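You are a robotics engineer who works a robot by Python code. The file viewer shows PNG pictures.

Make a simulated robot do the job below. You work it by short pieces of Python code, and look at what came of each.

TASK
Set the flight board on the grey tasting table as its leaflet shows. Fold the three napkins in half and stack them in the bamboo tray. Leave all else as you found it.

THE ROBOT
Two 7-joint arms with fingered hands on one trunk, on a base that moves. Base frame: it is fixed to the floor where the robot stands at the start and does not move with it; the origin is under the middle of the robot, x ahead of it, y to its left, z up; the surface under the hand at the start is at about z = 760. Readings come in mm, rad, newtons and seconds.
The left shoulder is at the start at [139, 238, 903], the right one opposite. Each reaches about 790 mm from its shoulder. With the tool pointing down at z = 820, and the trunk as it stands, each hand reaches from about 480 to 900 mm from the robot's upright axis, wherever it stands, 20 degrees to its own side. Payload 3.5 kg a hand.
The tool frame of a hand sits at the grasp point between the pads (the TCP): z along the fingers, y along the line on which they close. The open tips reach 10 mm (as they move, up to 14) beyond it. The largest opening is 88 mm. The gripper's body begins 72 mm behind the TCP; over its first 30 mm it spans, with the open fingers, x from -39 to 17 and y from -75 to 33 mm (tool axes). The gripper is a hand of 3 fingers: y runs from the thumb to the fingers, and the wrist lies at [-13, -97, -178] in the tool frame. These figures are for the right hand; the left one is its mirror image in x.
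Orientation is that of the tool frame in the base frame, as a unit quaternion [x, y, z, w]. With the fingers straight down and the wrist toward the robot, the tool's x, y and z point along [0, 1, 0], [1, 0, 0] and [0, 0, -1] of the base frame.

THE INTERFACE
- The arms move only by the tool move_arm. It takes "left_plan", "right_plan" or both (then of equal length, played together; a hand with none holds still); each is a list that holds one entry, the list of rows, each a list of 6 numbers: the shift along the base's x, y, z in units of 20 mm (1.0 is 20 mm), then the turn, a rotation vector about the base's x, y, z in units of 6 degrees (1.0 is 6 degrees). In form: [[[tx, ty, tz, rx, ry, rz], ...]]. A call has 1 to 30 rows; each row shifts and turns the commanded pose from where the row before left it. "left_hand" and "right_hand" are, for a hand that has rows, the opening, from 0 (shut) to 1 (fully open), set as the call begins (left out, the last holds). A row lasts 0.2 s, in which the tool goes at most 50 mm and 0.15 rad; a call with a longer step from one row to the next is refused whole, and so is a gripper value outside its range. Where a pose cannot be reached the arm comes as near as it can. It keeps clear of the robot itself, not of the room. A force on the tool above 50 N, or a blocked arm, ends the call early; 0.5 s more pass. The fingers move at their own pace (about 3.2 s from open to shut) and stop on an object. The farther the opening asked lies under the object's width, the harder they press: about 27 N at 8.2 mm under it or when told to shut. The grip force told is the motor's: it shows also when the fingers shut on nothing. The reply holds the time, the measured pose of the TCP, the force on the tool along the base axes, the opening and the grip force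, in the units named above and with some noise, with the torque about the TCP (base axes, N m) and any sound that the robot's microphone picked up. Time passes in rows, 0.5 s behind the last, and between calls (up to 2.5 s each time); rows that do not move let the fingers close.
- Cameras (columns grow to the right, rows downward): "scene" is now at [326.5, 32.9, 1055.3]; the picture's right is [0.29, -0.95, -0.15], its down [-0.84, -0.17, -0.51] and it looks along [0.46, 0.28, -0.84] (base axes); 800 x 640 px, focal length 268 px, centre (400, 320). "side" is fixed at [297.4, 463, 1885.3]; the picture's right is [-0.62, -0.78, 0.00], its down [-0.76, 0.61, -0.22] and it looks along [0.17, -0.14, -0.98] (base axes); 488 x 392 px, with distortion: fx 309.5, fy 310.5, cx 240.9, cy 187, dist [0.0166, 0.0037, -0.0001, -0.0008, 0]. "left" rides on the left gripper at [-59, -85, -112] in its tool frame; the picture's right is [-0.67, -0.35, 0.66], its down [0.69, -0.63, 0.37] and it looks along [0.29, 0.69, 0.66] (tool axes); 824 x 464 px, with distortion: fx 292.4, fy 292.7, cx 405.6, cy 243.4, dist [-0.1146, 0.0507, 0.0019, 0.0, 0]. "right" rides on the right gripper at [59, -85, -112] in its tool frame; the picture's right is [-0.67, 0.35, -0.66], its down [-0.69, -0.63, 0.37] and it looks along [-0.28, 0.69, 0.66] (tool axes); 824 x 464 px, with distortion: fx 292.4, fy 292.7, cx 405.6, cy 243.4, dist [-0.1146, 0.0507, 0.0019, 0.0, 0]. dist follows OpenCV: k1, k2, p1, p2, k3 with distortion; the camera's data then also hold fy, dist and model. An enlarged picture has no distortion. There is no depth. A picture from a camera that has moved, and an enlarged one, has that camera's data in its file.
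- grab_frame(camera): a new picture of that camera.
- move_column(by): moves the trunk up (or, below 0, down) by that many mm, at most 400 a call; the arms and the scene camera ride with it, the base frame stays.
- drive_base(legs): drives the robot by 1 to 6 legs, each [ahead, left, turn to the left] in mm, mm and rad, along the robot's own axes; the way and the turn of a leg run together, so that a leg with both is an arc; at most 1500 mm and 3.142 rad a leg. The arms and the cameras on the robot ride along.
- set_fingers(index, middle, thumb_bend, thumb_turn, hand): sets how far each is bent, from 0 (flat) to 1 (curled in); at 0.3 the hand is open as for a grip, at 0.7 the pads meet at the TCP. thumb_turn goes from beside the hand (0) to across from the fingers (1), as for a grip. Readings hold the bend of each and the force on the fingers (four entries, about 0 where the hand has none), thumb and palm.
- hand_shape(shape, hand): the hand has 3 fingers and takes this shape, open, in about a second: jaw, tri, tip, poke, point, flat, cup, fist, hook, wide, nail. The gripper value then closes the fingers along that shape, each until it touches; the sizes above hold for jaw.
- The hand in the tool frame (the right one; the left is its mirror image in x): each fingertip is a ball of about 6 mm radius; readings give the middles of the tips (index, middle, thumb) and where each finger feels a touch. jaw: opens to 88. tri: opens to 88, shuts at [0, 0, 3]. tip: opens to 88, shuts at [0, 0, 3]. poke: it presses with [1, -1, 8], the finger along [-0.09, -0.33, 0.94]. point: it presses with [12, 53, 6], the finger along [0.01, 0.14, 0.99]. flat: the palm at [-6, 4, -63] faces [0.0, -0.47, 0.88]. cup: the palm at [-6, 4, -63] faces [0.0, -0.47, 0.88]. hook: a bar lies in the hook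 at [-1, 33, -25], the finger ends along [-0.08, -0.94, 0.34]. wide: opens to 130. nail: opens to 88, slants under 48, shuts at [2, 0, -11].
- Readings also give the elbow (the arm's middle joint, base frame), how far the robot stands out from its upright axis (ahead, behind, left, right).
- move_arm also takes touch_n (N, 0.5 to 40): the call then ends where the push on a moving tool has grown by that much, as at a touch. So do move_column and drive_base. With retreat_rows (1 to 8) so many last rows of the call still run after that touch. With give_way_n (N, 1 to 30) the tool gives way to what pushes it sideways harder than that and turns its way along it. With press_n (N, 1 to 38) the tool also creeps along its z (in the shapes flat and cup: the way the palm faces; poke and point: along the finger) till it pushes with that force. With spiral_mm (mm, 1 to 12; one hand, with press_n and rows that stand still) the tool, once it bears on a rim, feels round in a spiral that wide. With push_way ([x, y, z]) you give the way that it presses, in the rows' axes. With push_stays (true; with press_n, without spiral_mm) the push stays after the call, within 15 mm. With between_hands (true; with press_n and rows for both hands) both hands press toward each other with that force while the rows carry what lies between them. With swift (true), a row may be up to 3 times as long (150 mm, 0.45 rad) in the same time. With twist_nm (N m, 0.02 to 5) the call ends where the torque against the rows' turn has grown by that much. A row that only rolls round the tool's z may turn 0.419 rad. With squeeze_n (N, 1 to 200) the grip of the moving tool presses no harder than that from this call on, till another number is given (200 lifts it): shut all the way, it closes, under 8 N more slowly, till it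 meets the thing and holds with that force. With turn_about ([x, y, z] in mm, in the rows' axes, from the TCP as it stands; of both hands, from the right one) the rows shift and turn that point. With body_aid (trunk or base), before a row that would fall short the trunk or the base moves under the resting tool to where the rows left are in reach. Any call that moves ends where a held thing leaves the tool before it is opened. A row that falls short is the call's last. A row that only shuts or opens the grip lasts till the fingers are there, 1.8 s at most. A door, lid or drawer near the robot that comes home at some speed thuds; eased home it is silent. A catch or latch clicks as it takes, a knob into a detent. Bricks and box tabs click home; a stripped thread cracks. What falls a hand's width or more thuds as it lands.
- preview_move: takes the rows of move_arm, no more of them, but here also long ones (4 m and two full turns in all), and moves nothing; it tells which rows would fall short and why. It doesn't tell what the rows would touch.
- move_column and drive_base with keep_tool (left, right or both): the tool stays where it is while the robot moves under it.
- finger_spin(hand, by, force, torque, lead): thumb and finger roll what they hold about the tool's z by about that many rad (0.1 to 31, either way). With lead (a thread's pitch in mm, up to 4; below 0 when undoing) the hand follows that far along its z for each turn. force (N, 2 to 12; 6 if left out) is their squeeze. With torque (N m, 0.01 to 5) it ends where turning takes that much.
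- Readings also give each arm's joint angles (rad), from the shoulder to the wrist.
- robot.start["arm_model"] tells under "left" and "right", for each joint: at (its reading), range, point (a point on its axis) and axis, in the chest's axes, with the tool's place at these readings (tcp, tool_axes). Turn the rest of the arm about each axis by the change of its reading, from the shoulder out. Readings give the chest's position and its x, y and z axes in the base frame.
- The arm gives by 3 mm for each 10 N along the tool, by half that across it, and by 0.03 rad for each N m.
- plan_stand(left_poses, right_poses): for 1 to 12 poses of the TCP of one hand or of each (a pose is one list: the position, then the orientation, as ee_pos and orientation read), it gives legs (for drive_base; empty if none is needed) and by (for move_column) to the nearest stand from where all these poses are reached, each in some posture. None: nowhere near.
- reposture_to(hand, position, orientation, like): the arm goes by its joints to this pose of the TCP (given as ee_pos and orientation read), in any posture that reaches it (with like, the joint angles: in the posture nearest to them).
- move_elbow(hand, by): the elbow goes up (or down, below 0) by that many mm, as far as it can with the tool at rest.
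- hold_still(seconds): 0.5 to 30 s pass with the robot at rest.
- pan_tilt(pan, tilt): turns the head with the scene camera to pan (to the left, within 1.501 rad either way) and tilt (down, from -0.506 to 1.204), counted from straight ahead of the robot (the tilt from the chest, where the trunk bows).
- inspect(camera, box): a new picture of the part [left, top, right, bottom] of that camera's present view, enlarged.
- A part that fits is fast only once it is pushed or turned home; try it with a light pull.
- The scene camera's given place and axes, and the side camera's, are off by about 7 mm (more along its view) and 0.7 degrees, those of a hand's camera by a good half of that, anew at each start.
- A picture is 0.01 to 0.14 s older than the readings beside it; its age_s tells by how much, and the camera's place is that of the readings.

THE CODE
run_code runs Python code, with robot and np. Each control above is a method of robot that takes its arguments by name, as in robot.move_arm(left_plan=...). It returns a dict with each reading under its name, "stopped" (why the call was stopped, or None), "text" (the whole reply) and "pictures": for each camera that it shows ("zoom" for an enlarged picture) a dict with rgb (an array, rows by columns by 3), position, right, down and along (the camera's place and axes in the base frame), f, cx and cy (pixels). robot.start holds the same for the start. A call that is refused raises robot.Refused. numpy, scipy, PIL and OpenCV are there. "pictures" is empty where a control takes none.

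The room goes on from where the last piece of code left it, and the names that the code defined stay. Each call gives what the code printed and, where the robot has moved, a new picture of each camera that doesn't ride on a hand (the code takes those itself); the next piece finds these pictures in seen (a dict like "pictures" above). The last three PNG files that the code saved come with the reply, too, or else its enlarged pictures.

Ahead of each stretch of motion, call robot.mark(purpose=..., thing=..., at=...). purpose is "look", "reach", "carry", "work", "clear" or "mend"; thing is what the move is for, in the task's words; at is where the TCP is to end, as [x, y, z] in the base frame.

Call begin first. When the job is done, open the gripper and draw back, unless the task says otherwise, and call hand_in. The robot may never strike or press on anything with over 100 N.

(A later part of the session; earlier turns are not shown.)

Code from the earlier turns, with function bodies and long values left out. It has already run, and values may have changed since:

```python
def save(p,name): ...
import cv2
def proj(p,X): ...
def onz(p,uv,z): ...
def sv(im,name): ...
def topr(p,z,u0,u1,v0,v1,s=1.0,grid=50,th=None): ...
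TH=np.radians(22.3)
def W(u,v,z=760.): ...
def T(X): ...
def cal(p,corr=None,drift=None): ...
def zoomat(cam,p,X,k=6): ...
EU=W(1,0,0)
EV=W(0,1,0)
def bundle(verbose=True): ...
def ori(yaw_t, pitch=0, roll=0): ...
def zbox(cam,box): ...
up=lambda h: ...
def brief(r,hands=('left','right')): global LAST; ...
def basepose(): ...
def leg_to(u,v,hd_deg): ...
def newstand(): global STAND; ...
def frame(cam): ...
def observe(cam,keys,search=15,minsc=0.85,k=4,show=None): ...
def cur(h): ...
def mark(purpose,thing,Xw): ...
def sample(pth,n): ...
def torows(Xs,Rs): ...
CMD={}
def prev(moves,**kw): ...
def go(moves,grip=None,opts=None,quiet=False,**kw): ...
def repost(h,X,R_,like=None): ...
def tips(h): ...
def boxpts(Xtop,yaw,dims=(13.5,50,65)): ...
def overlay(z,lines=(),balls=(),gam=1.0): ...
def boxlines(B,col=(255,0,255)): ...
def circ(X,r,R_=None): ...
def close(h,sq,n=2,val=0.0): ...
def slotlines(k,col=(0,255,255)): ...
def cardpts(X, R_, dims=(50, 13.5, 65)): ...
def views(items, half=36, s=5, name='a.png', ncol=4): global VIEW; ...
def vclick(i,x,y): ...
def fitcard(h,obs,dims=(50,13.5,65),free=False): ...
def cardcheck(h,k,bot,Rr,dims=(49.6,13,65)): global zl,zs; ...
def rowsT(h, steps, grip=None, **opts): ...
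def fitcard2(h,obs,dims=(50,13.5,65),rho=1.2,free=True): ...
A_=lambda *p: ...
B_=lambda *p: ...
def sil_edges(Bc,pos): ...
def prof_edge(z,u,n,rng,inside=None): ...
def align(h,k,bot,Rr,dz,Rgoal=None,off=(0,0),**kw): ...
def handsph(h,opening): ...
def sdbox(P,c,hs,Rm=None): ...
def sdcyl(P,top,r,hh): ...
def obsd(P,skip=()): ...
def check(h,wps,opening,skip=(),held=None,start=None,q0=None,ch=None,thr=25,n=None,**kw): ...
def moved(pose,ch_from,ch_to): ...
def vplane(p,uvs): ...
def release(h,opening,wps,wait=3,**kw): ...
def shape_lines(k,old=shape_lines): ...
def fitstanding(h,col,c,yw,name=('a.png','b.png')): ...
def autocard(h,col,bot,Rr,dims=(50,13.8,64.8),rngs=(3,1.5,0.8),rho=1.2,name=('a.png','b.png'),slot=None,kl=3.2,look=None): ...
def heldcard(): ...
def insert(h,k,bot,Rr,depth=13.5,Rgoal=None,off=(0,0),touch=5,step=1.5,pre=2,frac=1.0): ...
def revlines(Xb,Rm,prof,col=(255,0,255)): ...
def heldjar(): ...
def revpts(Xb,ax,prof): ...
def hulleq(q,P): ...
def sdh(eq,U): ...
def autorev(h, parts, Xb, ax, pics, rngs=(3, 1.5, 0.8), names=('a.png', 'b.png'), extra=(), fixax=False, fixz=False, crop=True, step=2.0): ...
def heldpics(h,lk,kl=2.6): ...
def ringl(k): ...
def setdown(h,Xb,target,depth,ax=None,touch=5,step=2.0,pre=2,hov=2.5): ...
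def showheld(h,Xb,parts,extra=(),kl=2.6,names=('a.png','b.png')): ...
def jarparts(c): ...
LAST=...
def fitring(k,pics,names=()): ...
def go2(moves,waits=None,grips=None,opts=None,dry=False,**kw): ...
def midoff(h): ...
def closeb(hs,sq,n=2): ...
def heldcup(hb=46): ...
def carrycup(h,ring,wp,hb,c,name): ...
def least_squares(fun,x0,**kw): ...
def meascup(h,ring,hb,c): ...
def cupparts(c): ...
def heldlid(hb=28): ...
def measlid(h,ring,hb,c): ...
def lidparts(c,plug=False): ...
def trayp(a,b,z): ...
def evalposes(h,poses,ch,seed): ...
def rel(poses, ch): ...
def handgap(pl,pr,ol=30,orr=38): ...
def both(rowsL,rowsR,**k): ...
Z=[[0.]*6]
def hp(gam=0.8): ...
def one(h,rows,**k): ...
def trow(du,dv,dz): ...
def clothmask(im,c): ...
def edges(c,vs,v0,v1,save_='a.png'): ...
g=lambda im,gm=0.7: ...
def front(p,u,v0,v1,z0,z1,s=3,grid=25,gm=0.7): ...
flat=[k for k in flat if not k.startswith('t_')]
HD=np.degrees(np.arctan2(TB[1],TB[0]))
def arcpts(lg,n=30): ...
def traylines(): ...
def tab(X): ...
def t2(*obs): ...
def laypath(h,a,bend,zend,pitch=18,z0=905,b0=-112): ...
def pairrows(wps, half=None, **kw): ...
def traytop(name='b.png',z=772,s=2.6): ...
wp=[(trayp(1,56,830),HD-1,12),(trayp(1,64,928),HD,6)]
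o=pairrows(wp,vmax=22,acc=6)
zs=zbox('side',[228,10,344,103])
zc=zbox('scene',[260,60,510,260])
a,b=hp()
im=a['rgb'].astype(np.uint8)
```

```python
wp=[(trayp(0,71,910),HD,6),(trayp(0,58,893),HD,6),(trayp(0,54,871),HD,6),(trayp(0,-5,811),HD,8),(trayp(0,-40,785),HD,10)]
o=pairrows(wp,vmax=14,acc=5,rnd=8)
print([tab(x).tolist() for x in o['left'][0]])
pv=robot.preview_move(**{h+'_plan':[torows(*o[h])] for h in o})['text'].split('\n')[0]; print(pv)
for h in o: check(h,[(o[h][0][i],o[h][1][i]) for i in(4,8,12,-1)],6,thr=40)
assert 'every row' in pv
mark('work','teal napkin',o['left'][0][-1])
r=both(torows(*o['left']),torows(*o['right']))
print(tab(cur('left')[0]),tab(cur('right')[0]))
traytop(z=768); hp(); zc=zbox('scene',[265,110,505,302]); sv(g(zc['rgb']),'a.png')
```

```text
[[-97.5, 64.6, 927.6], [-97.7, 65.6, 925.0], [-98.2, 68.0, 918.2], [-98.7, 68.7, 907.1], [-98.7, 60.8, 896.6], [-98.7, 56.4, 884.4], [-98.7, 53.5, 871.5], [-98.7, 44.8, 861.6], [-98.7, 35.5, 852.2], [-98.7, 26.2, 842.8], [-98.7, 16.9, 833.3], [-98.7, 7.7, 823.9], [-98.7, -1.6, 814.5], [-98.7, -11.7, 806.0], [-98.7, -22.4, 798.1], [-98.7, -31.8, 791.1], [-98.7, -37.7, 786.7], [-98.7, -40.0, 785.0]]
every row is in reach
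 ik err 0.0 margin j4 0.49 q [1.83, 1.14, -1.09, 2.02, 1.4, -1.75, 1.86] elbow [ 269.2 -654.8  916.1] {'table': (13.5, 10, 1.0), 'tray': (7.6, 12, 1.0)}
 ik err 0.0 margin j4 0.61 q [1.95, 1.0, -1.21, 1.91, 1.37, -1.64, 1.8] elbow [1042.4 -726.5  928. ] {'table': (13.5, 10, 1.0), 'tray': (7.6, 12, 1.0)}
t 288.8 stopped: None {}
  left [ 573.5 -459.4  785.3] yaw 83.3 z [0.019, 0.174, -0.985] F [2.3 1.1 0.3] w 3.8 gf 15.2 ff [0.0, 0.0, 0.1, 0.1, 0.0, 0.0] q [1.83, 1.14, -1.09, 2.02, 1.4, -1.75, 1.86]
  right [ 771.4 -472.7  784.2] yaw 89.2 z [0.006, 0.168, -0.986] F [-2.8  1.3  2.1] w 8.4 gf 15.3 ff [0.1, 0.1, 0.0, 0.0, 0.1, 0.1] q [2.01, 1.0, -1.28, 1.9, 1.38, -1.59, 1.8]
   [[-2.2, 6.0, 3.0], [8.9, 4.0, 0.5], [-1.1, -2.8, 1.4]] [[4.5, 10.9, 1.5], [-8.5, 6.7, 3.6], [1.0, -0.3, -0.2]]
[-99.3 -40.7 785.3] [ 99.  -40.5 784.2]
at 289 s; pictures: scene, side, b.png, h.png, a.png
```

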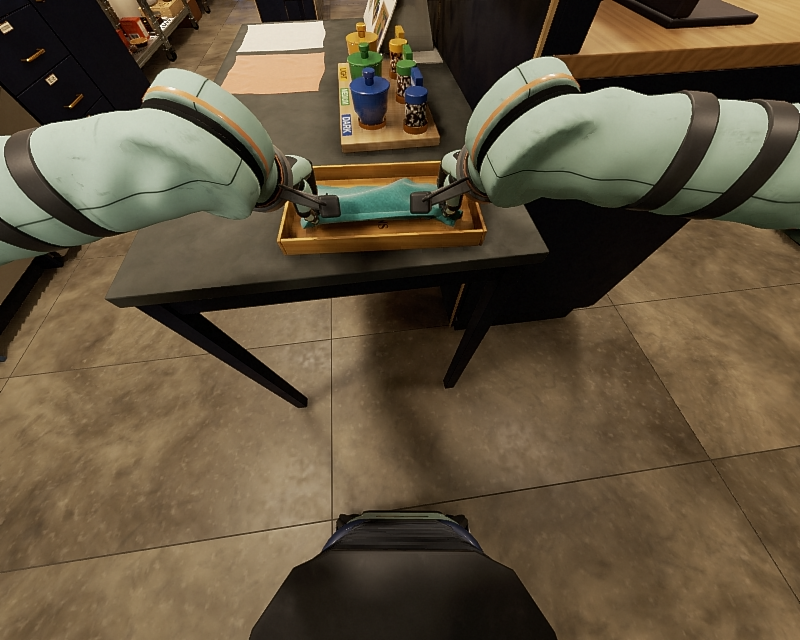

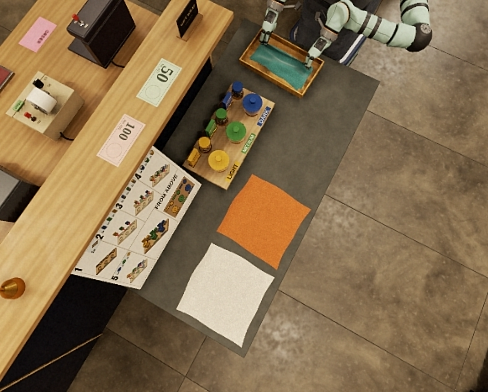

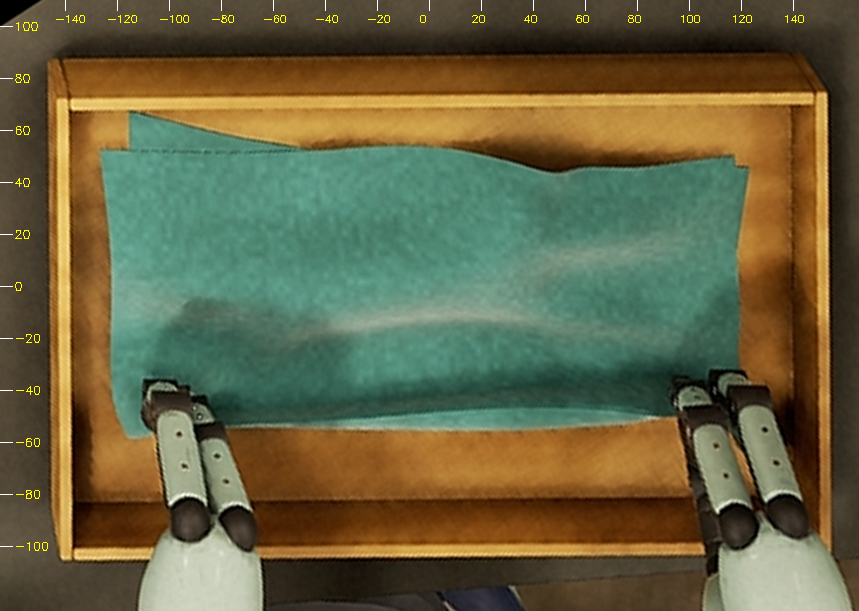

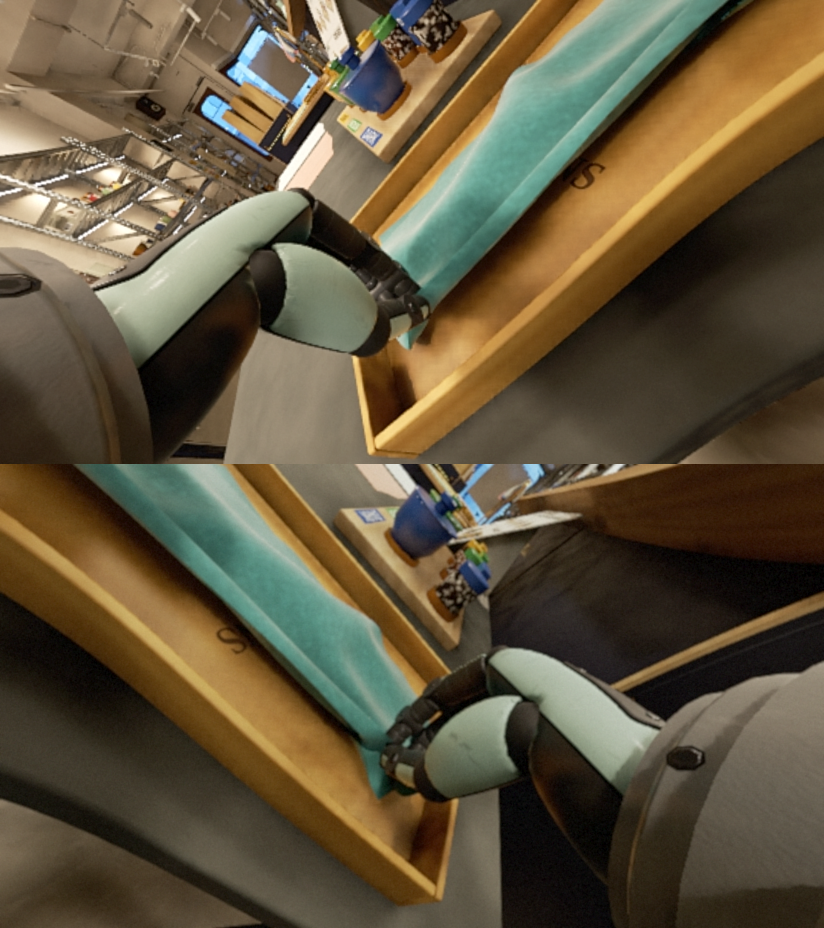

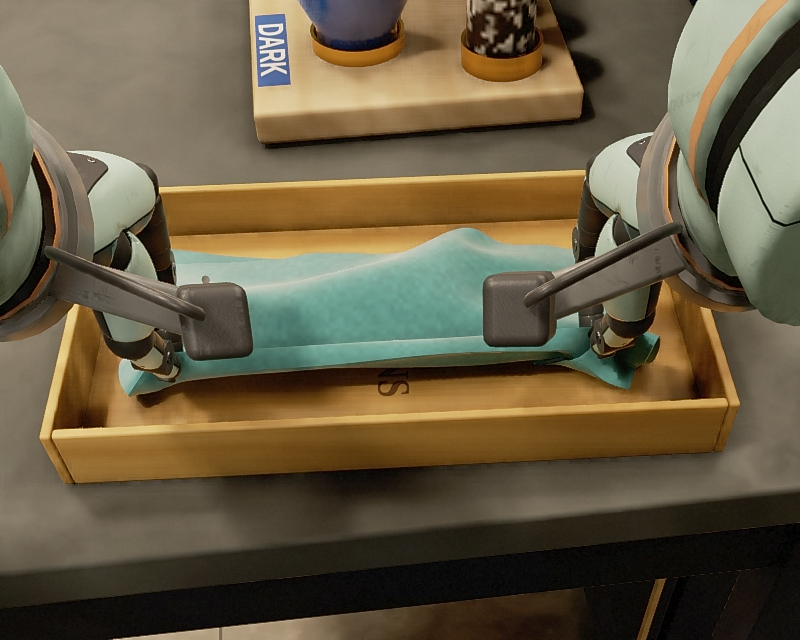

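```python
CMD.clear()
mv={}
for h,a_,sg in(('left',-99,1),('right',99,-1)):
    X,R_=cur(h); mv[h]=[(trayp(a_,-43,779),R_)]
mark('work','teal napkin',mv['left'][0][0]); r=go(mv,vmax=8)
mv={h:[(trayp(a_,-46,800),cur(h)[1]),(trayp(a_,-56,835),ori(HD-3*sg,6))] for h,a_,sg in(('left',-99,1),('right',99,-1))}
mark('clear','teal napkin',mv['left'][-1][0])
r=go2(mv,waits={'left':3,'right':3},grips={'left':26,'right':26},vmax=16,acc=6)
traytop(z=768); hp(); zc=zbox('scene',[265,110,505,302]); sv(g(zc['rgb']),'a.png')
```

```text
t 289.7 stopped: None {}
  left [ 574.1 -461.9  779.1] yaw 83.2 z [0.018, 0.172, -0.985] F [ 0.7 -0.6  0.4] w 3.8 gf 15.3 ff [0.0, 0.0, 0.0, 0.1, 0.1, 0.0] q [1.82, 1.13, -1.09, 2.03, 1.38, -1.75, 1.87]
  right [ 771.2 -475.6  779.8] yaw 89.1 z [0.006, 0.168, -0.986] F [-1.4  2.4  2.1] w 8.4 gf 14.9 ff [0.0, 0.0, 0.0, 0.0, 0.0, 0.1] q [2.0, 1.01, -1.28, 1.91, 1.36, -1.59, 1.82]
  >> ["left joints allow a turn about the tool's z of: [2.618, -0.873]", "right joints allow a turn about the tool's z of: [1.571, -2.618]"]
t 292.8 stopped: None {}
  left [ 572.6 -474.6  835.2] yaw 83.3 z [0.013, 0.104, -0.994] F [ 0.6  0.6 -1.3] w 25.8 gf 0.0 ff [0.0, 0.0, 0.1, 0.0, 0.0, 0.1] q [1.96, 1.16, -1.06, 1.99, 1.65, -1.86, 1.86]
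  right [ 770.4 -488.   835. ] yaw 89.0 z [-0.002, 0.107, -0.994] F [-2.1  2.  -1.1] w 24.6 gf 0.0 ff [0.0, 0.0, 0.0, 0.1, 0.0, 0.0] q [2.12, 1.03, -1.24, 1.88, 1.61, -1.68, 1.77]
at 293 s; pictures: scene, side, b.png, h.png, a.png
```

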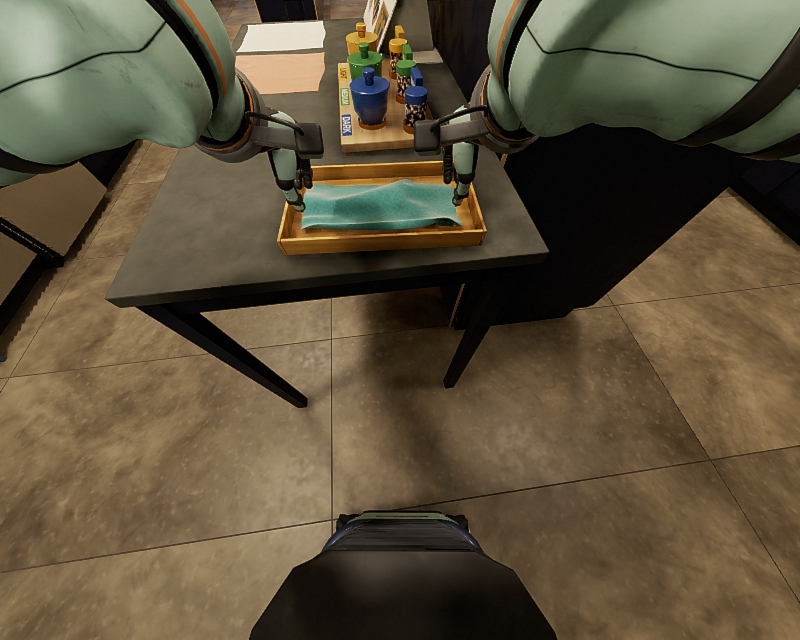

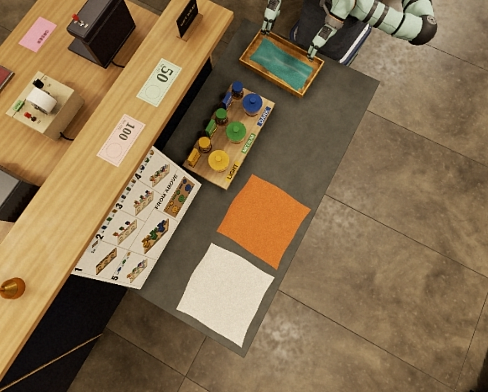

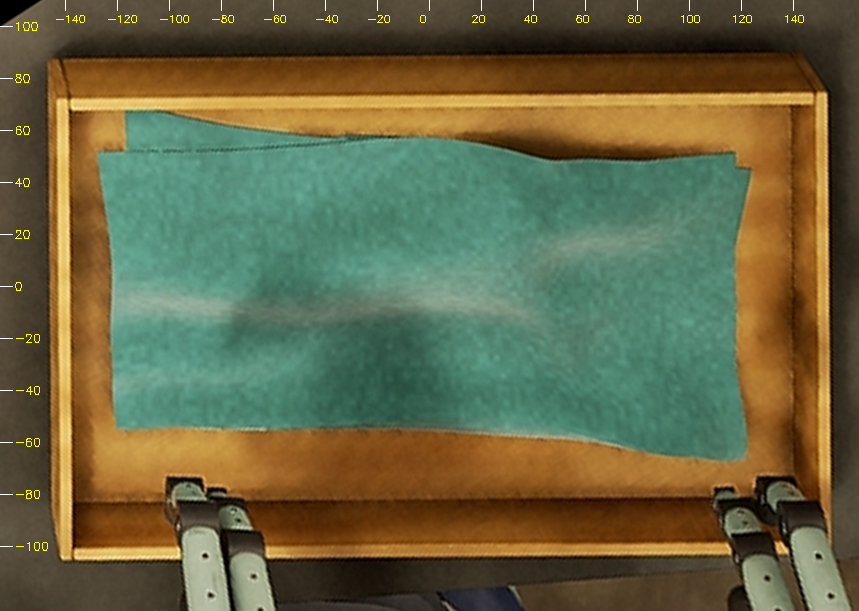

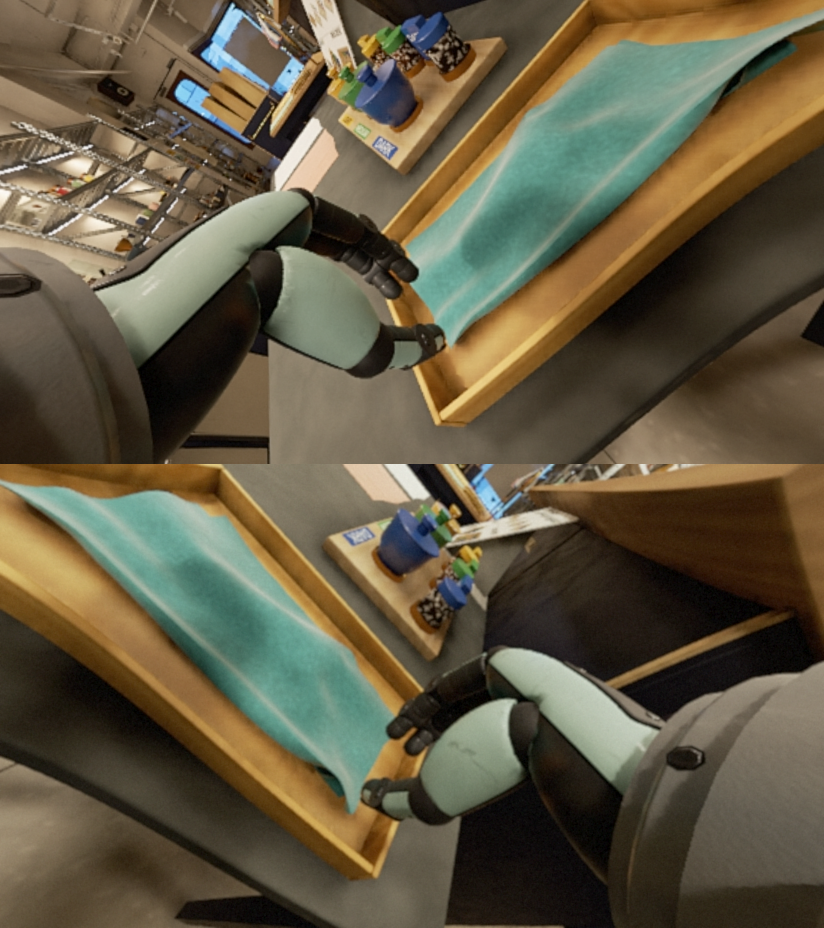

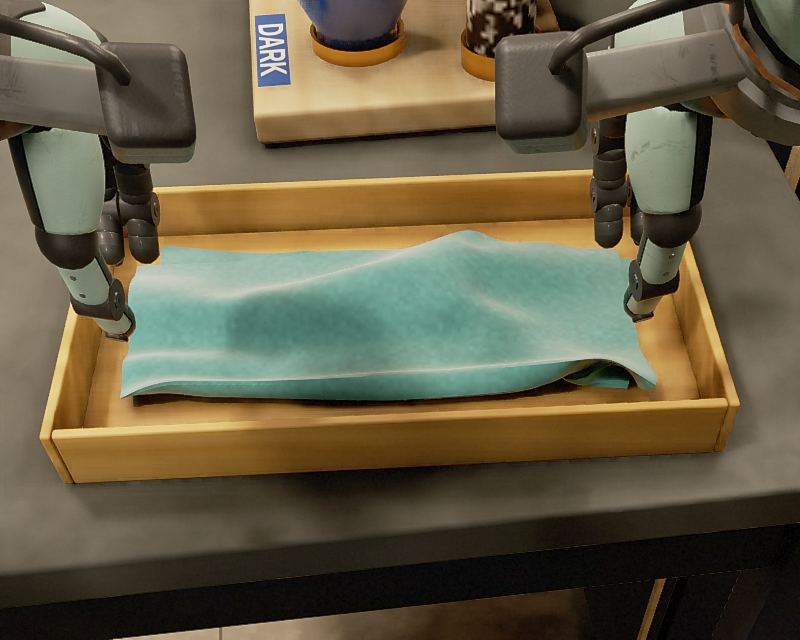

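```python
def heightmap(zs_=np.arange(762,815,1.0),s=1.0,ar=(-135,135),br=(-80,80),win=13):
    a=frame('left'); b=frame('right'); p=frame('scene'); s_=frame('side'); views=[]
    views.append([zoomat('scene',p,trayp(a_,0,775),6) for a_ in(-70,70)])
    views.append([zoomat('left',a,trayp(a_,0,775),2.5) for a_ in(-70,60)])
    views.append([zoomat('right',b,trayp(a_,0,775),2.5) for a_ in(-60,70)])
    views.append([zoomat('side',s_,trayp(0,0,775),5)])
    A,B=np.meshgrid(np.arange(*ar,1/s),np.arange(br[1],br[0],-1/s)); P0=trayp(0,0,0)+A[...,None]*(trayp(1,0,0)-trayp(0,0,0))+B[...,None]*(trayp(0,1,0)-trayp(0,0,0))
    box=lambda x:cv2.GaussianBlur(x,(0,0),win/3); SC=[]
    for z_ in zs_:
        ims=[]
        for vs in views:
            acc=np.zeros(A.shape,np.float32); wv=np.zeros(A.shape,np.float32)
            for q in vs:
                if q is None: continue
                uv=proj(cal(q),P0+up(z_)).astype(np.float32); gimg=q.setdefault('gray',cv2.GaussianBlur(np.log(q['rgb'].astype(np.float32).mean(2)+10),(0,0),1.0)); h_,w_=gimg.shape
                ok=((uv[...,0]>2)&(uv[...,0]<w_-3)&(uv[...,1]>2)&(uv[...,1]<h_-3)).astype(np.float32); im=cv2.remap(gimg,uv[...,0],uv[...,1],cv2.INTER_LINEAR,borderMode=cv2.BORDER_REPLICATE)
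                im=cv2.GaussianBlur(im,(0,0),0.9*s)-cv2.GaussianBlur(im,(0,0),3*s); acc+=np.clip(im,-.03,.03)*ok; wv+=ok
            im=acc/np.maximum(wv,1); ims.append(im/np.sqrt(box(im*im)+1e-6))
        SC.append(sum(box(ims[i]*ims[j]) for i in range(4) for j in range(i))/6)
    SC=np.array(SC); return zs_[SC.argmax(0)],SC.max(0),A,B
Hm,Sm,A_,B_=heightmap()
vis=cv2.applyColorMap(np.clip((Hm-762)*255/40,0,255).astype(np.uint8),cv2.COLORMAP_JET)[...,::-1]*(np.clip(Sm*4,0,1)[...,None]); sv(cv2.resize(vis.astype(np.uint8),None,fx=3,fy=3,interpolation=0),'a.png')
np.set_printoptions(linewidth=200)
print(A_[0,15::20]); 
for i in range(10,160,10): print(int(B_[i,0]),' '.join(('%4d'%Hm[i,j] if Sm[i,j]>0.15 else '   .') for j in range(15,270,20)))
```

```text
[-120. -100.  -80.  -60.  -40.  -20.    0.   20.   40.   60.   80.  100.  120.]
70  762  768  762  762  762  762  796  792  793  794  794  769  775
60  779  768  769  766  766  766  766  772  800  766  765  762    .
50  763  768  768  773  772  805  767  772  801  773  772  769  762
40  783  769  768  768  768  773  772  779  776  774  774  771  780
30  786  771  770  767  767  772  777  783  814  774  773  770  782
20  765  807  770  774  780  782  780  782  790  774  767  769  762
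10  776  790  777  779  780  779  781  779  781  762  768  767  767
0  778  773  773  778  774  779  773  778  777  763  767  767  784
-10  770  769  770  768  763  767  768  764  770  772  768  767  767
-20  771  773  769  768  767  767  767  767  770  772  769  768  767
-30  772  778  777  771  768  767  768  767  770  771  773  812    .
-40  769  779  763  777  771  772  772  768  774  781  780  779  772
-50  771  782  769  767  771  772  771  771  773  782  790  770  775
-60    .  771  769  762  765  764  762  790  763  764  766  790    .
-70    .  814  777  801  766  791  790  790  775  775  772  789    .
at 293 s; pictures: a.png
```

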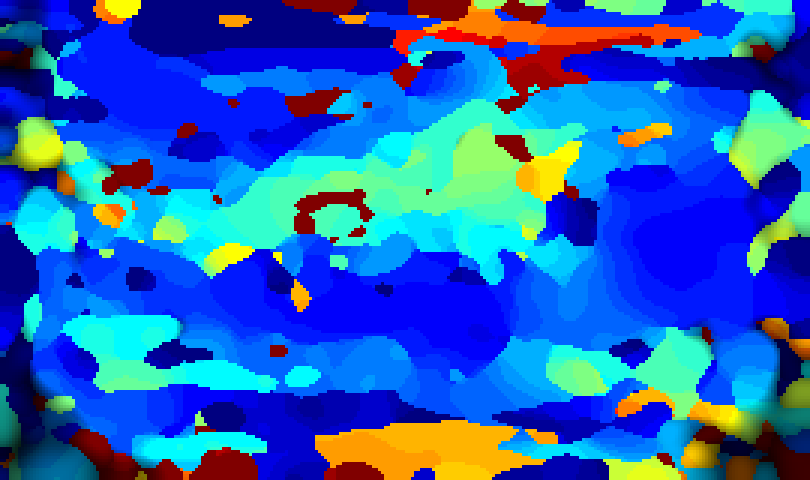

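```python
OC=np.array([437.8,162.5]); OY=-2.7
def standfor(c,y,d=560): return c-d*np.array([np.cos(np.radians(y)),np.sin(np.radians(y))])
mark('reach','orange napkin',W(442,262,771))
lg=leg_to(-125,-480,0); pts=arcpts(lg); print(lg,min(np.linalg.norm(p_-[287,-545]) for p_,h in pts),min(p_[1] for p_,h in pts))
r=robot.drive_base(legs=[lg]); newstand(); CMD.clear(); brief(r); print(T(basepose()[0]),np.degrees(basepose()[1]-TH))
if not r['stopped']:
    s0=standfor(OC,OY); lg=leg_to(s0[0],s0[1],OY); print(lg)
    r=robot.drive_base(legs=[lg]); newstand(); CMD.clear(); brief(r); print(T(basepose()[0]),np.degrees(basepose()[1]-TH))
    p=observe('scene',[k for k in flat if k!='tray'],search=25,k=4)
    observe('left',['o_fl','o_fr','light','medium','o_nr'],search=25,k=3); observe('right',['o_fl','o_fr','w_fr','light'],search=25,k=3)
    save(p,'a.png')
```

```text
[-143.44065641355223, 1070.6233511636035, -1.4478696799989879] 379.9209641840096 -1126.9450391704324
t 298.4 stopped: None {}
  left [ 524.3 -368.4  834.8] yaw -1.6 z [0.105, -0.003, -0.995] F [-0.7  1.3 -1.1] w 25.8 gf 0.1 ff [0.1, 0.0, 0.0, 0.0, 0.0, 0.1] q [1.96, 1.16, -1.06, 1.99, 1.65, -1.86, 1.86]
  right [ 528.7 -566.5  834.8] yaw 4.3 z [0.105, 0.012, -0.994] F [0.9 0.4 0.2] w 24.6 gf 0.0 ff [0.0, 0.1, 0.0, 0.1, 0.0, 0.0] q [2.12, 1.03, -1.24, 1.88, 1.61, -1.68, 1.77]
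[-123.2 -472.7    0. ] -1.8409317304627697
[-24.62165996691869, 661.1444964022096, -0.014993569802834783]
t 302.4 stopped: None {}
  left [535.5 277.1 835.2] yaw -2.8 z [0.105, -0.005, -0.995] F [-0.6  0.5 -0.5] w 25.8 gf 0.1 ff [0.0, 0.0, 0.1, 0.0, 0.0, 0.0] q [1.96, 1.16, -1.06, 1.99, 1.65, -1.86, 1.86]
  right [535.4  78.9 835.4] yaw 2.9 z [0.106, 0.006, -0.994] F [0.5 1.  1. ] w 24.6 gf 0.0 ff [0.0, 0.0, 0.0, 0.0, 0.1, 0.1] q [2.12, 1.03, -1.24, 1.88, 1.61, -1.68, 1.77]
[-109.8  183.     0. ] -3.0441431002374966
scene light 0.37 [-19.9, 5.1] X; medium 0.94 [19.2, -21.6]; dark 0.96 [15.5, -21.5]; o_fl 0.74 [25.0, -20.4] X; o_fr 0.98 [22.0, -19.7]; o_nr 0.98 [22.5, -11.7]; w_fr 0.76 [25.0, -20.2] X
left o_fl 0.70 [25.0, -21.0] X; light 0.95 [22.6, -22.0]
right o_fl 0.75 [25.0, -21.6] X; o_fr 0.79 [1.0, -18.8] X; light 0.36 [-14.9, 24.0] X
at 302 s; pictures: scene, side, a.png
```

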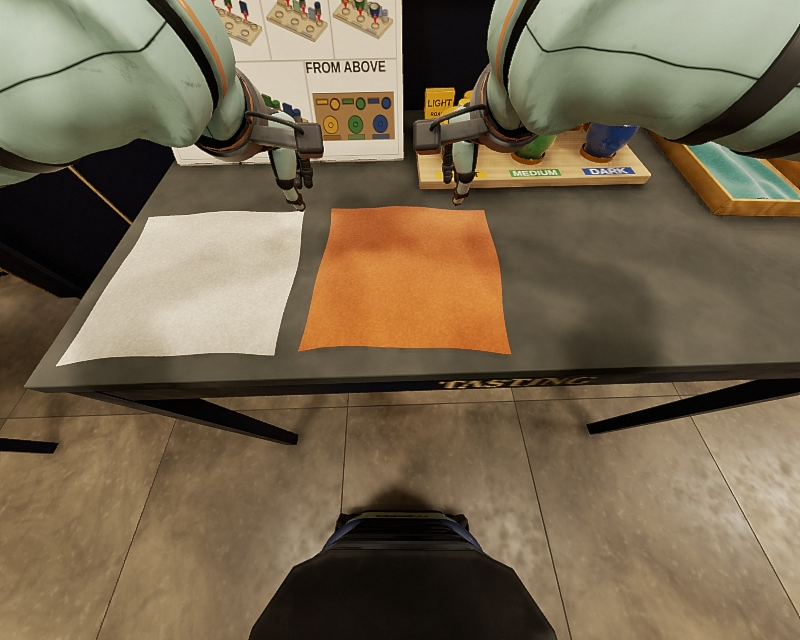

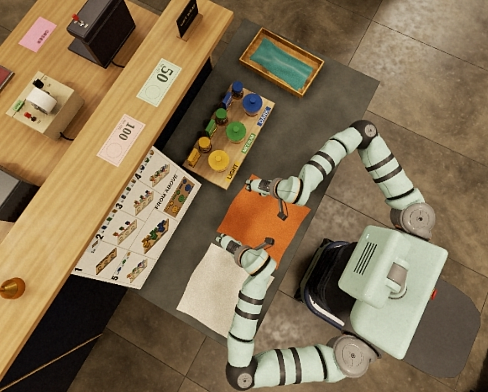

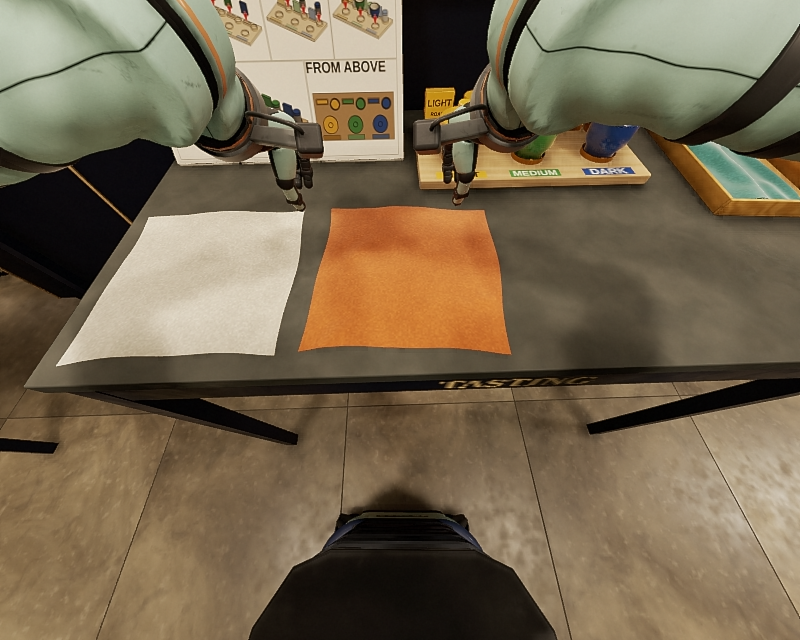

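```python
bundle(False)
p=observe('scene',[k for k in flat if k not in('tray','light')],search=10,k=4)
observe('left',['o_fl','o_fr','light','medium','w_fr'],search=10,k=3); observe('right',['o_fl','o_fr','w_fr'],search=10,k=3)
bundle(); brief(LAST); print(T(basepose()[0]),np.degrees(basepose()[1]-TH))
sv(topr(cal(p),762,280,620,0,620,s=2,grid=50),'a.png')
eo=edges('o',[50,60,70,165,255,265,275],0,320,None)
```

```text
scene medium 0.96 [-0.0, 0.1]; dark 0.99 [0.0, 0.1]; o_fl 0.91 [-0.3, -0.2]; o_fr 0.98 [0.1, -0.2]; o_nr 0.98 [-0.0, 0.3]; w_fr 0.91 [-1.6, -0.4]
left o_fl 0.86 [-0.5, -0.8]; light 0.97 [-0.3, -0.3]; w_fr 0.99 [-0.4, -0.7]
right o_fl 0.88 [-1.1, -1.4]; o_fr 0.61 [9.3, 0.1] X; w_fr 1.00 [-1.1, -1.7]
side [0.09, 0.06, -0.14] [ 4.  -0.1  0.7]
scene [0.33, 0.4, 0.02] [-0.5  3.7  0.6]
left [-0.0, -0.19, -0.13] [-0.3 -2.5  5.1]
right [-0.09, -0.29, 0.3] [ 0.2  0.1 -1.5]
stand 1 [0.7 0.4] -0.22
stand 2 [ 1.3 -0.1] -0.27
stand 3 [ 1.8 -0.6] -0.41
stand 4 [ 0.7 -0. ] -0.01
stand 5 [ 0.6 -0.6] 0.03
stand 6 [-0.  0.] 0.0
stand 7 [2.4 5.3] -0.1
stand 8 [0. 0.] 0.0
stand 9 [-18.2  -0.1] 1.6
rms 0.33 [('jb', 'scene', np.float64(1.1)), ('tray', 'right27', np.float64(1.1))]
t 302.4 stopped: None {}
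  left [505.8 295.6 835.2] yaw -1.1 z [0.105, -0.001, -0.995] F [-0.6  0.5 -0.5] w 25.8 gf 0.1 ff [0.0, 0.0, 0.1, 0.0, 0.0, 0.0] q [1.96, 1.16, -1.06, 1.99, 1.65, -1.86, 1.86]
  right [511.7  97.4 835.4] yaw 4.7 z [0.105, 0.009, -0.994] F [0.5 1.  1. ] w 24.6 gf 0.0 ff [0.0, 0.0, 0.0, 0.0, 0.1, 0.1] q [2.12, 1.03, -1.24, 1.88, 1.61, -1.68, 1.77]
[-136.4  182.2    0. ] -1.330552008674442
edges (v,near,far) [(50, np.float64(307.25), np.float64(556.25)), (60, np.float64(309.25), np.float64(557.25)), (70, np.float64(310.75), np.float64(581.75)), (165, np.float64(317.75), np.float64(573.75)), (255, np.float64(321.75), np.float64(569.75)), (265, np.float64(321.25), np.float64(570.25)), (275, np.float64(319.75), np.float64(571.75))]
at 302 s; pictures: a.png
```

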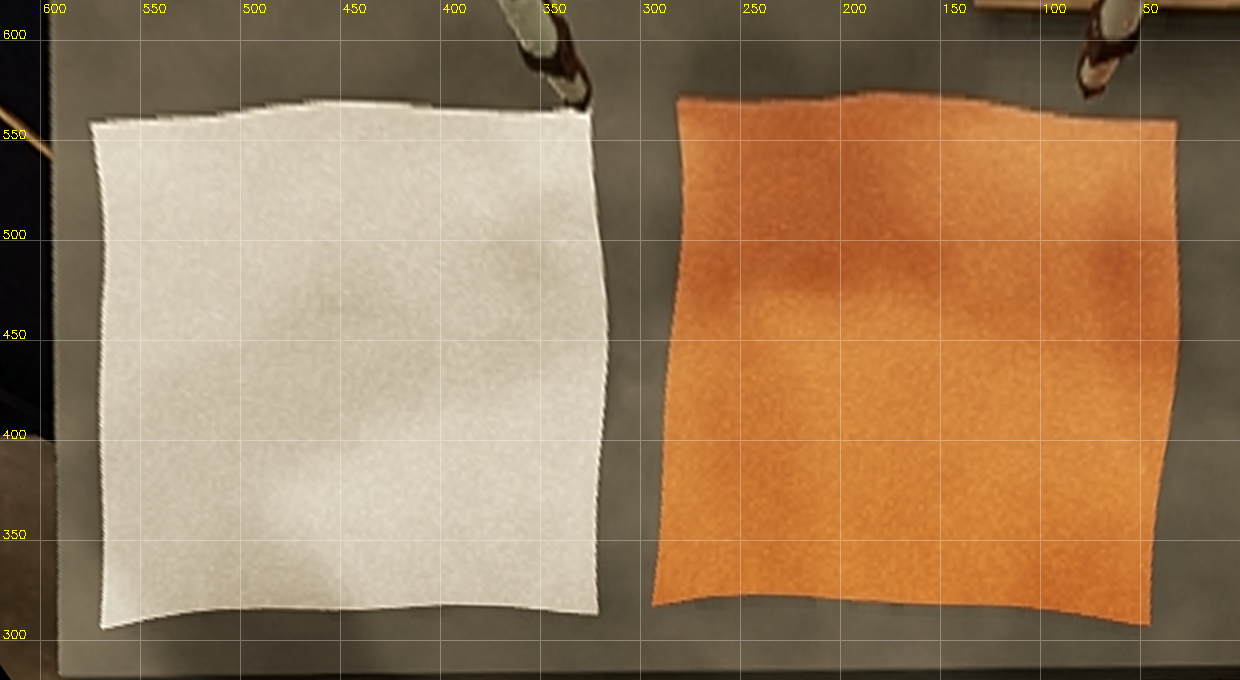

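```python
PL=(W(445,260,773.5),ori(OY-3)); PR=(W(436,61,773.5),ori(OY+3))
mv={'left':[(PL[0]+up(18)+6*EU,PL[1]),PL],'right':[(PR[0]+up(18)+6*EU,PR[1]),PR]}
sm=prev(mv,vmax=30,acc=9)
print([handgap((sm['left'][0][i],sm['left'][1][i]),(sm['right'][0][i],sm['right'][1][i]),26,26) for i in range(len(sm['left'][0]))])
mark('reach','orange napkin',PL[0]-up(3))
r=go(mv,vmax=30,acc=9)
r=both(Z*8,Z*8,press_n=9.5); print(r['left_mean force'],r['right_mean force'])
hp();
```

```text
7 rows: every row is in reach
[42.1, 42.1, 41.9, 41.8, 41.6, 42.0, 42.3, 42.3]
t 304.9 stopped: None {}
  left [444.9 259.  773.7] yaw -5.9 z [-0.001, -0.003, -1.0] F [0.7 0.4 1.3] w 25.8 gf 0.1 ff [0.0, 0.0, 0.0, 0.0, 0.1, 0.1] q [1.92, 1.1, -1.13, 2.15, 1.66, -1.86, 2.01]
  right [436.   61.2 773.3] yaw 0.2 z [-0.001, 0.002, -1.0] F [ 1.3 -0.8  0.7] w 24.6 gf 0.0 ff [0.0, 0.1, 0.1, 0.0, 0.1, 0.1] q [2.06, 1.17, -1.31, 2.19, 1.64, -1.74, 2.04]
  >> ["left joints allow a turn about the tool's z of: [2.269, -1.571]", "right joints allow a turn about the tool's z of: [1.571, -2.269]"]
t 307.0 stopped: None {}
  left [445.  259.  770.2] yaw -6.0 z [0.004, -0.002, -1.0] F [ 0.3 -1.3  8.2] w 26.9 gf 0.2 ff [0.1, 0.0, 0.0, 0.1, 0.1, 0.1] q [1.9, 1.1, -1.13, 2.15, 1.64, -1.86, 2.0]
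  right [437.4  60.9 769.3] yaw 0.2 z [0.005, 0.003, -1.0] F [3.1 0.5 8.2] w 25.8 gf 2.1 ff [0.0, 0.0, 0.1, 0.0, 0.1, 0.0] q [2.04, 1.17, -1.32, 2.18, 1.62, -1.74, 2.04]
   [[-4.4, 19.0, 2.9], [9.1, 18.1, 3.7], [0.0, -20.5, 2.0]] [[5.3, 17.9, 3.0], [-8.7, 16.2, 1.7], [1.0, -14.3, 1.0]]
[0.42, -0.14, 7.59] [1.43, 0.19, 7.46]
at 307 s; pictures: scene, side, h.png
```

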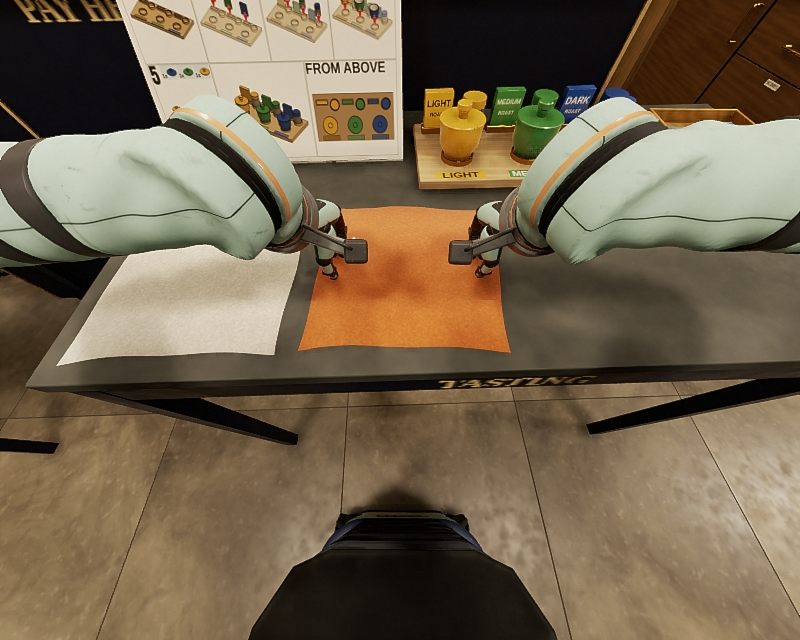

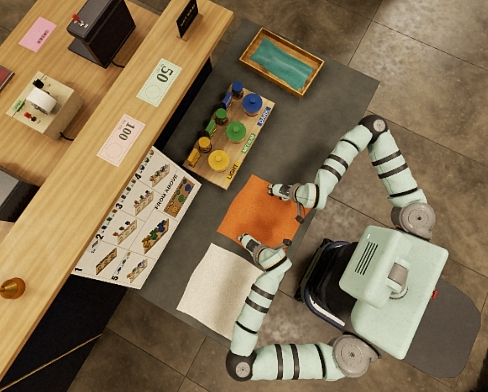

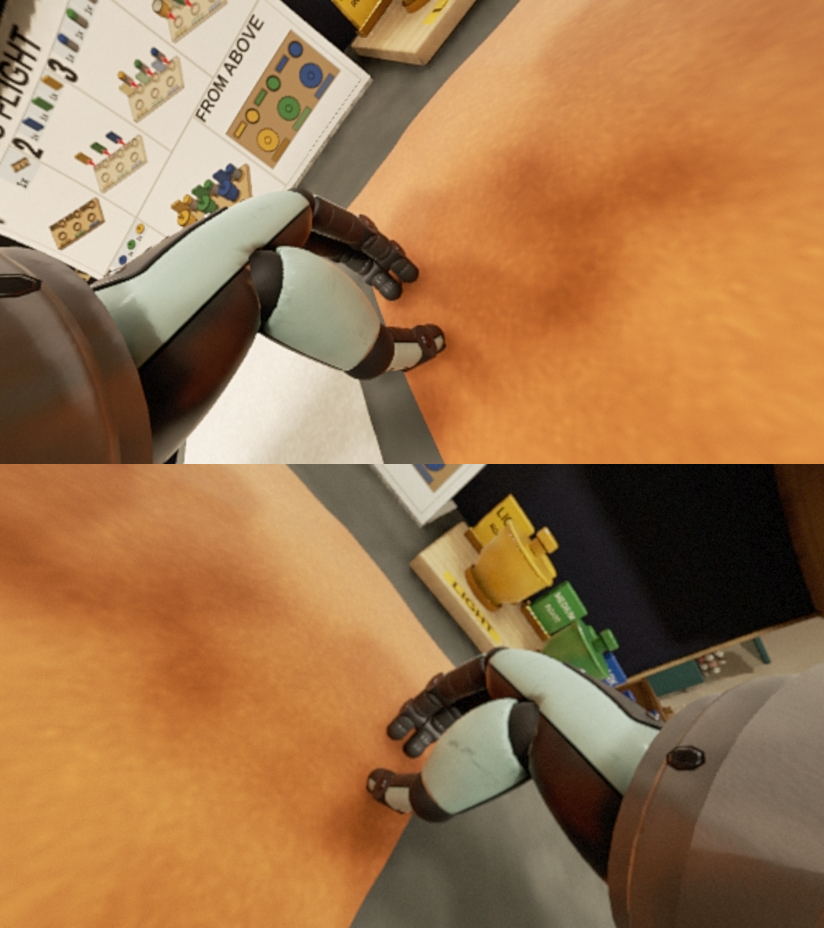

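```python
mark('work','orange napkin',cur('left')[0])
r=both(Z*3,Z*3,press_n=9.5,squeeze_n=15,left_hand=0.0,right_hand=0.0)
def look(c,vl,vr,uc=440):
    e=edges(c,[vl-22,(vl+vr)/2,vr+22],vr-70,vl+70,'a.png')
    a=frame('left'); b=frame('right')
    za=zoomat('left',a,cur('left')[0]-up(4)-15*EV,2.4); zb=zoomat('right',b,cur('right')[0]-up(4)+15*EV,2.4)
    sv(g(np.vstack([za['rgb'],zb['rgb']]),0.9),'h.png')
    s_=frame('side'); z=zoomat('side',s_,W(uc,(vl+vr)/2,765),3.6); sv(topr(cal(z),765,290,600,vr-60,vl+60,s=2.6,grid=50),'b.png')
look('o',260,61)
```

```text
t 308.1 stopped: stopped in row 1 (right hand): the held thing left the tool; the commanded pose is now the measured one {}
  left [445.6 258.9 770.7] yaw -6.0 z [0.004, -0.002, -1.0] F [ 0.7 -0.2  0.4] w 18.3 gf 0.0 ff [0.0, 0.0, 0.0, 0.1, 0.0, 0.0] q [1.91, 1.1, -1.14, 2.15, 1.64, -1.86, 2.0]
  right [437.5  61.  769.4] yaw 0.2 z [0.01, 0.002, -1.0] F [3.2 0.3 4.8] w 11.6 gf 0.1 ff [0.1, 0.1, 0.1, 0.0, 0.0, 0.0] q [2.04, 1.17, -1.32, 2.19, 1.62, -1.74, 2.04]
  >> ['stopped in row 1 (right hand): the held thing left the tool; the commanded pose is now the measured one']
   [[-5.4, 8.6, 3.1], [8.6, 16.7, 4.2], [0.1, -16.7, 2.4]] [[5.1, 16.3, 3.1], [-9.3, 9.0, 3.0], [1.2, -5.6, 1.0]]
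edges (v,near,far) [(238, np.float64(322.25), np.float64(565.25)), (160.5, np.float64(317.75), np.float64(565.75)), (83, np.float64(314.25), np.float64(553.25))]
at 309 s; pictures: scene, side, a.png, h.png, b.png
```

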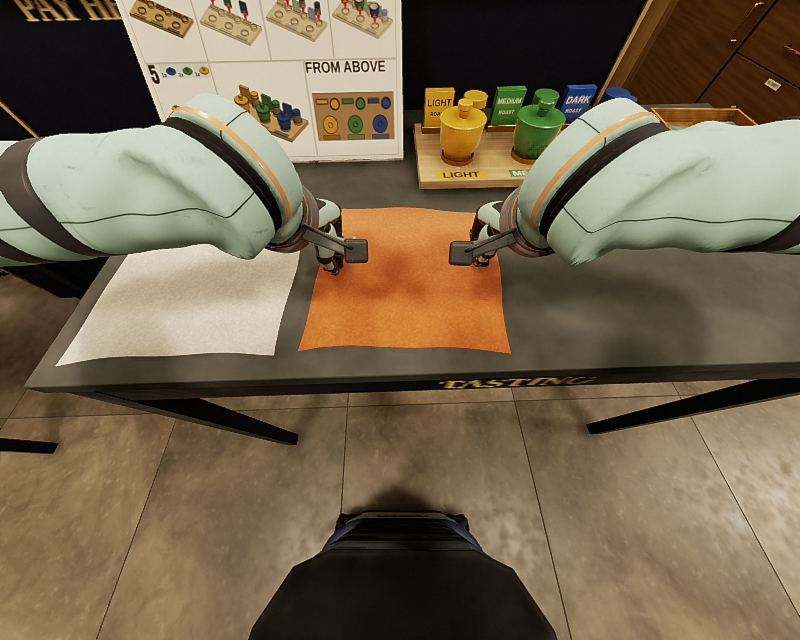

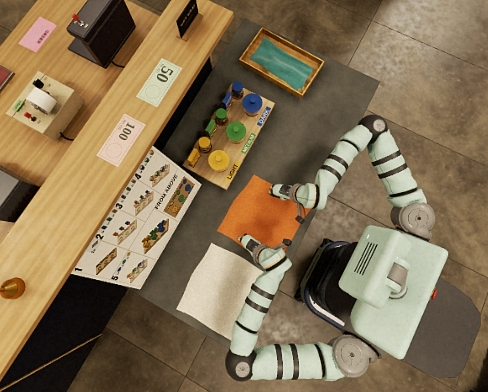

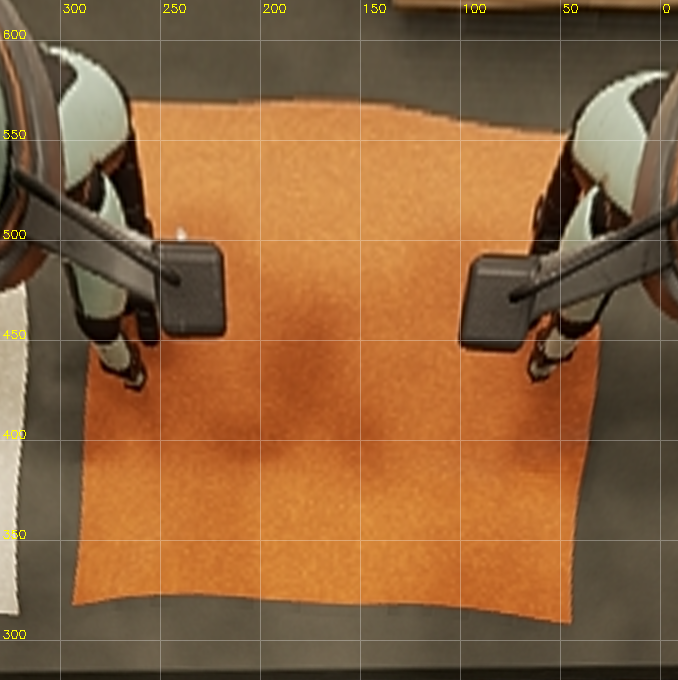

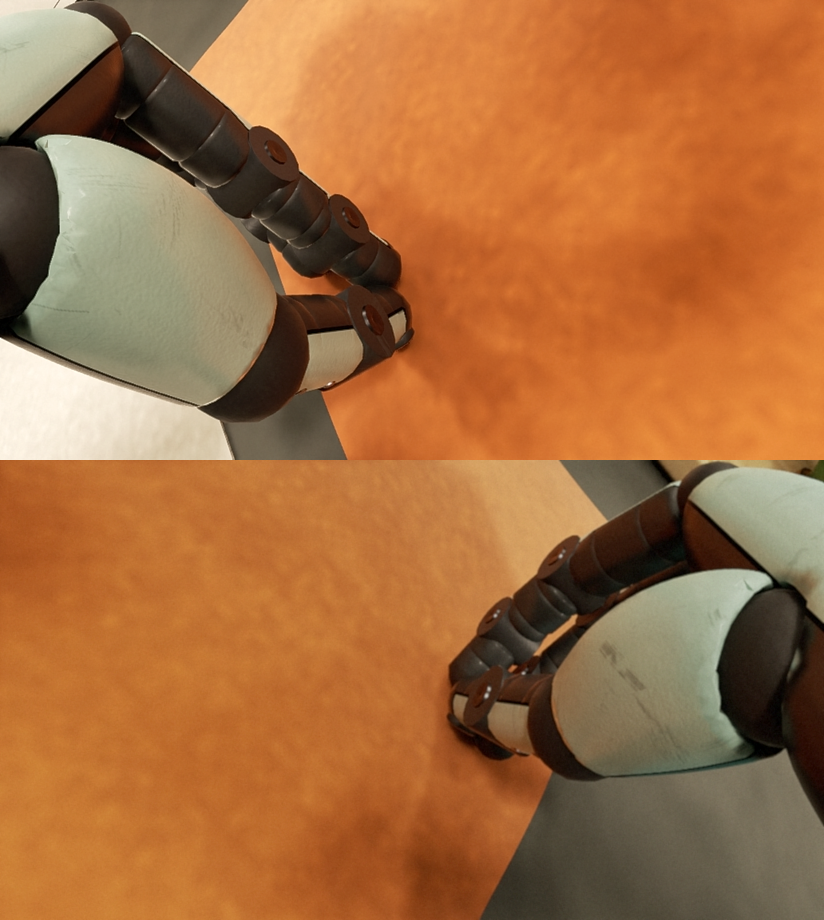

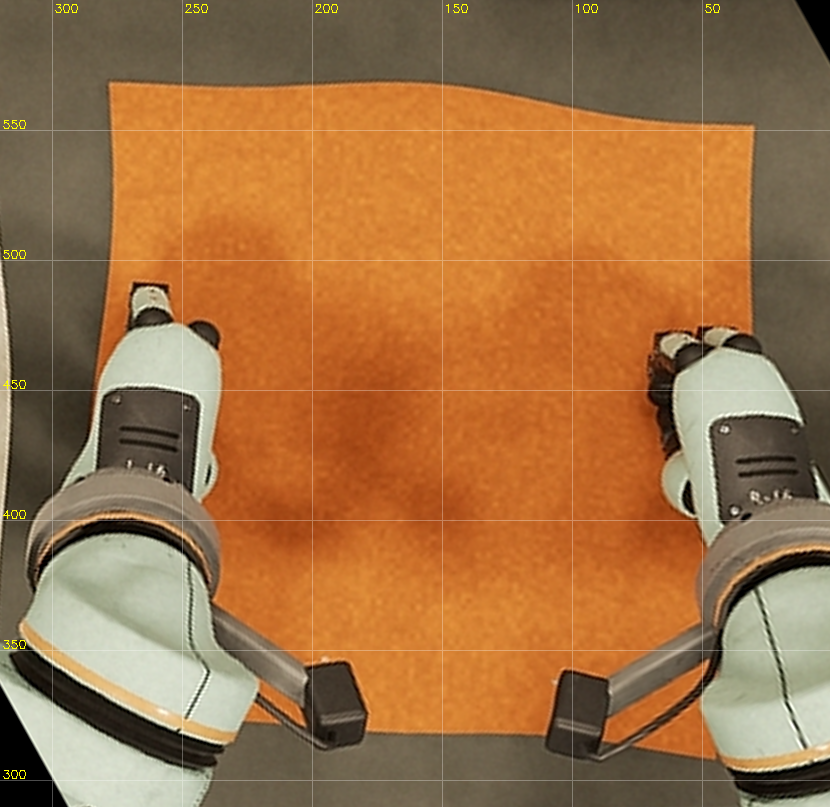

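```python
PL=(W(445,260,774),ori(OY-3,1.5)); PR=(W(434,61,774),ori(OY+3,1.5))
mark('mend','orange napkin',PL[0]-up(3)); CMD.clear()
r=go({'left':[PL],'right':[PR]},grip={'left':29/88,'right':29/88},vmax=6,pad=3)
print(r['left_fingertips'],r['right_fingertips'])
look('o',260,61)
```

```text
t 310.1 stopped: None {}
  left [445.1 260.3 773.9] yaw -5.5 z [0.028, -0.004, -1.0] F [ 1.5 -0.7 -1.6] w 28.8 gf 0.0 ff [0.0, 0.0, 0.0, 0.0, 0.0, 0.1] q [1.91, 1.1, -1.14, 2.17, 1.63, -1.87, 2.03]
  right [434.1  60.9 772.2] yaw 0.2 z [0.018, 0.003, -1.0] F [ 1.9  0.6 -1. ] w 28.3 gf 0.1 ff [0.0, 0.0, 0.1, 0.0, 0.0, 0.0] q [2.05, 1.18, -1.32, 2.21, 1.62, -1.75, 2.06]
  >> ["left joints allow a turn about the tool's z of: [2.269, -1.571]", "right joints allow a turn about the tool's z of: [1.571, -2.269]"]
[[-5.4, 19.5, 2.8], [9.0, 20.4, 3.5], [-0.5, -21.0, 1.9]] [[5.2, 19.2, 3.6], [-10.3, 20.6, 4.1], [-0.7, -20.6, 1.9]]
edges (v,near,far) [(238, np.float64(322.25), np.float64(564.75)), (160.5, np.float64(317.75), np.float64(566.25)), (83, np.float64(314.25), np.float64(557.25))]
at 310 s; pictures: scene, side, a.png, h.png, b.png
```

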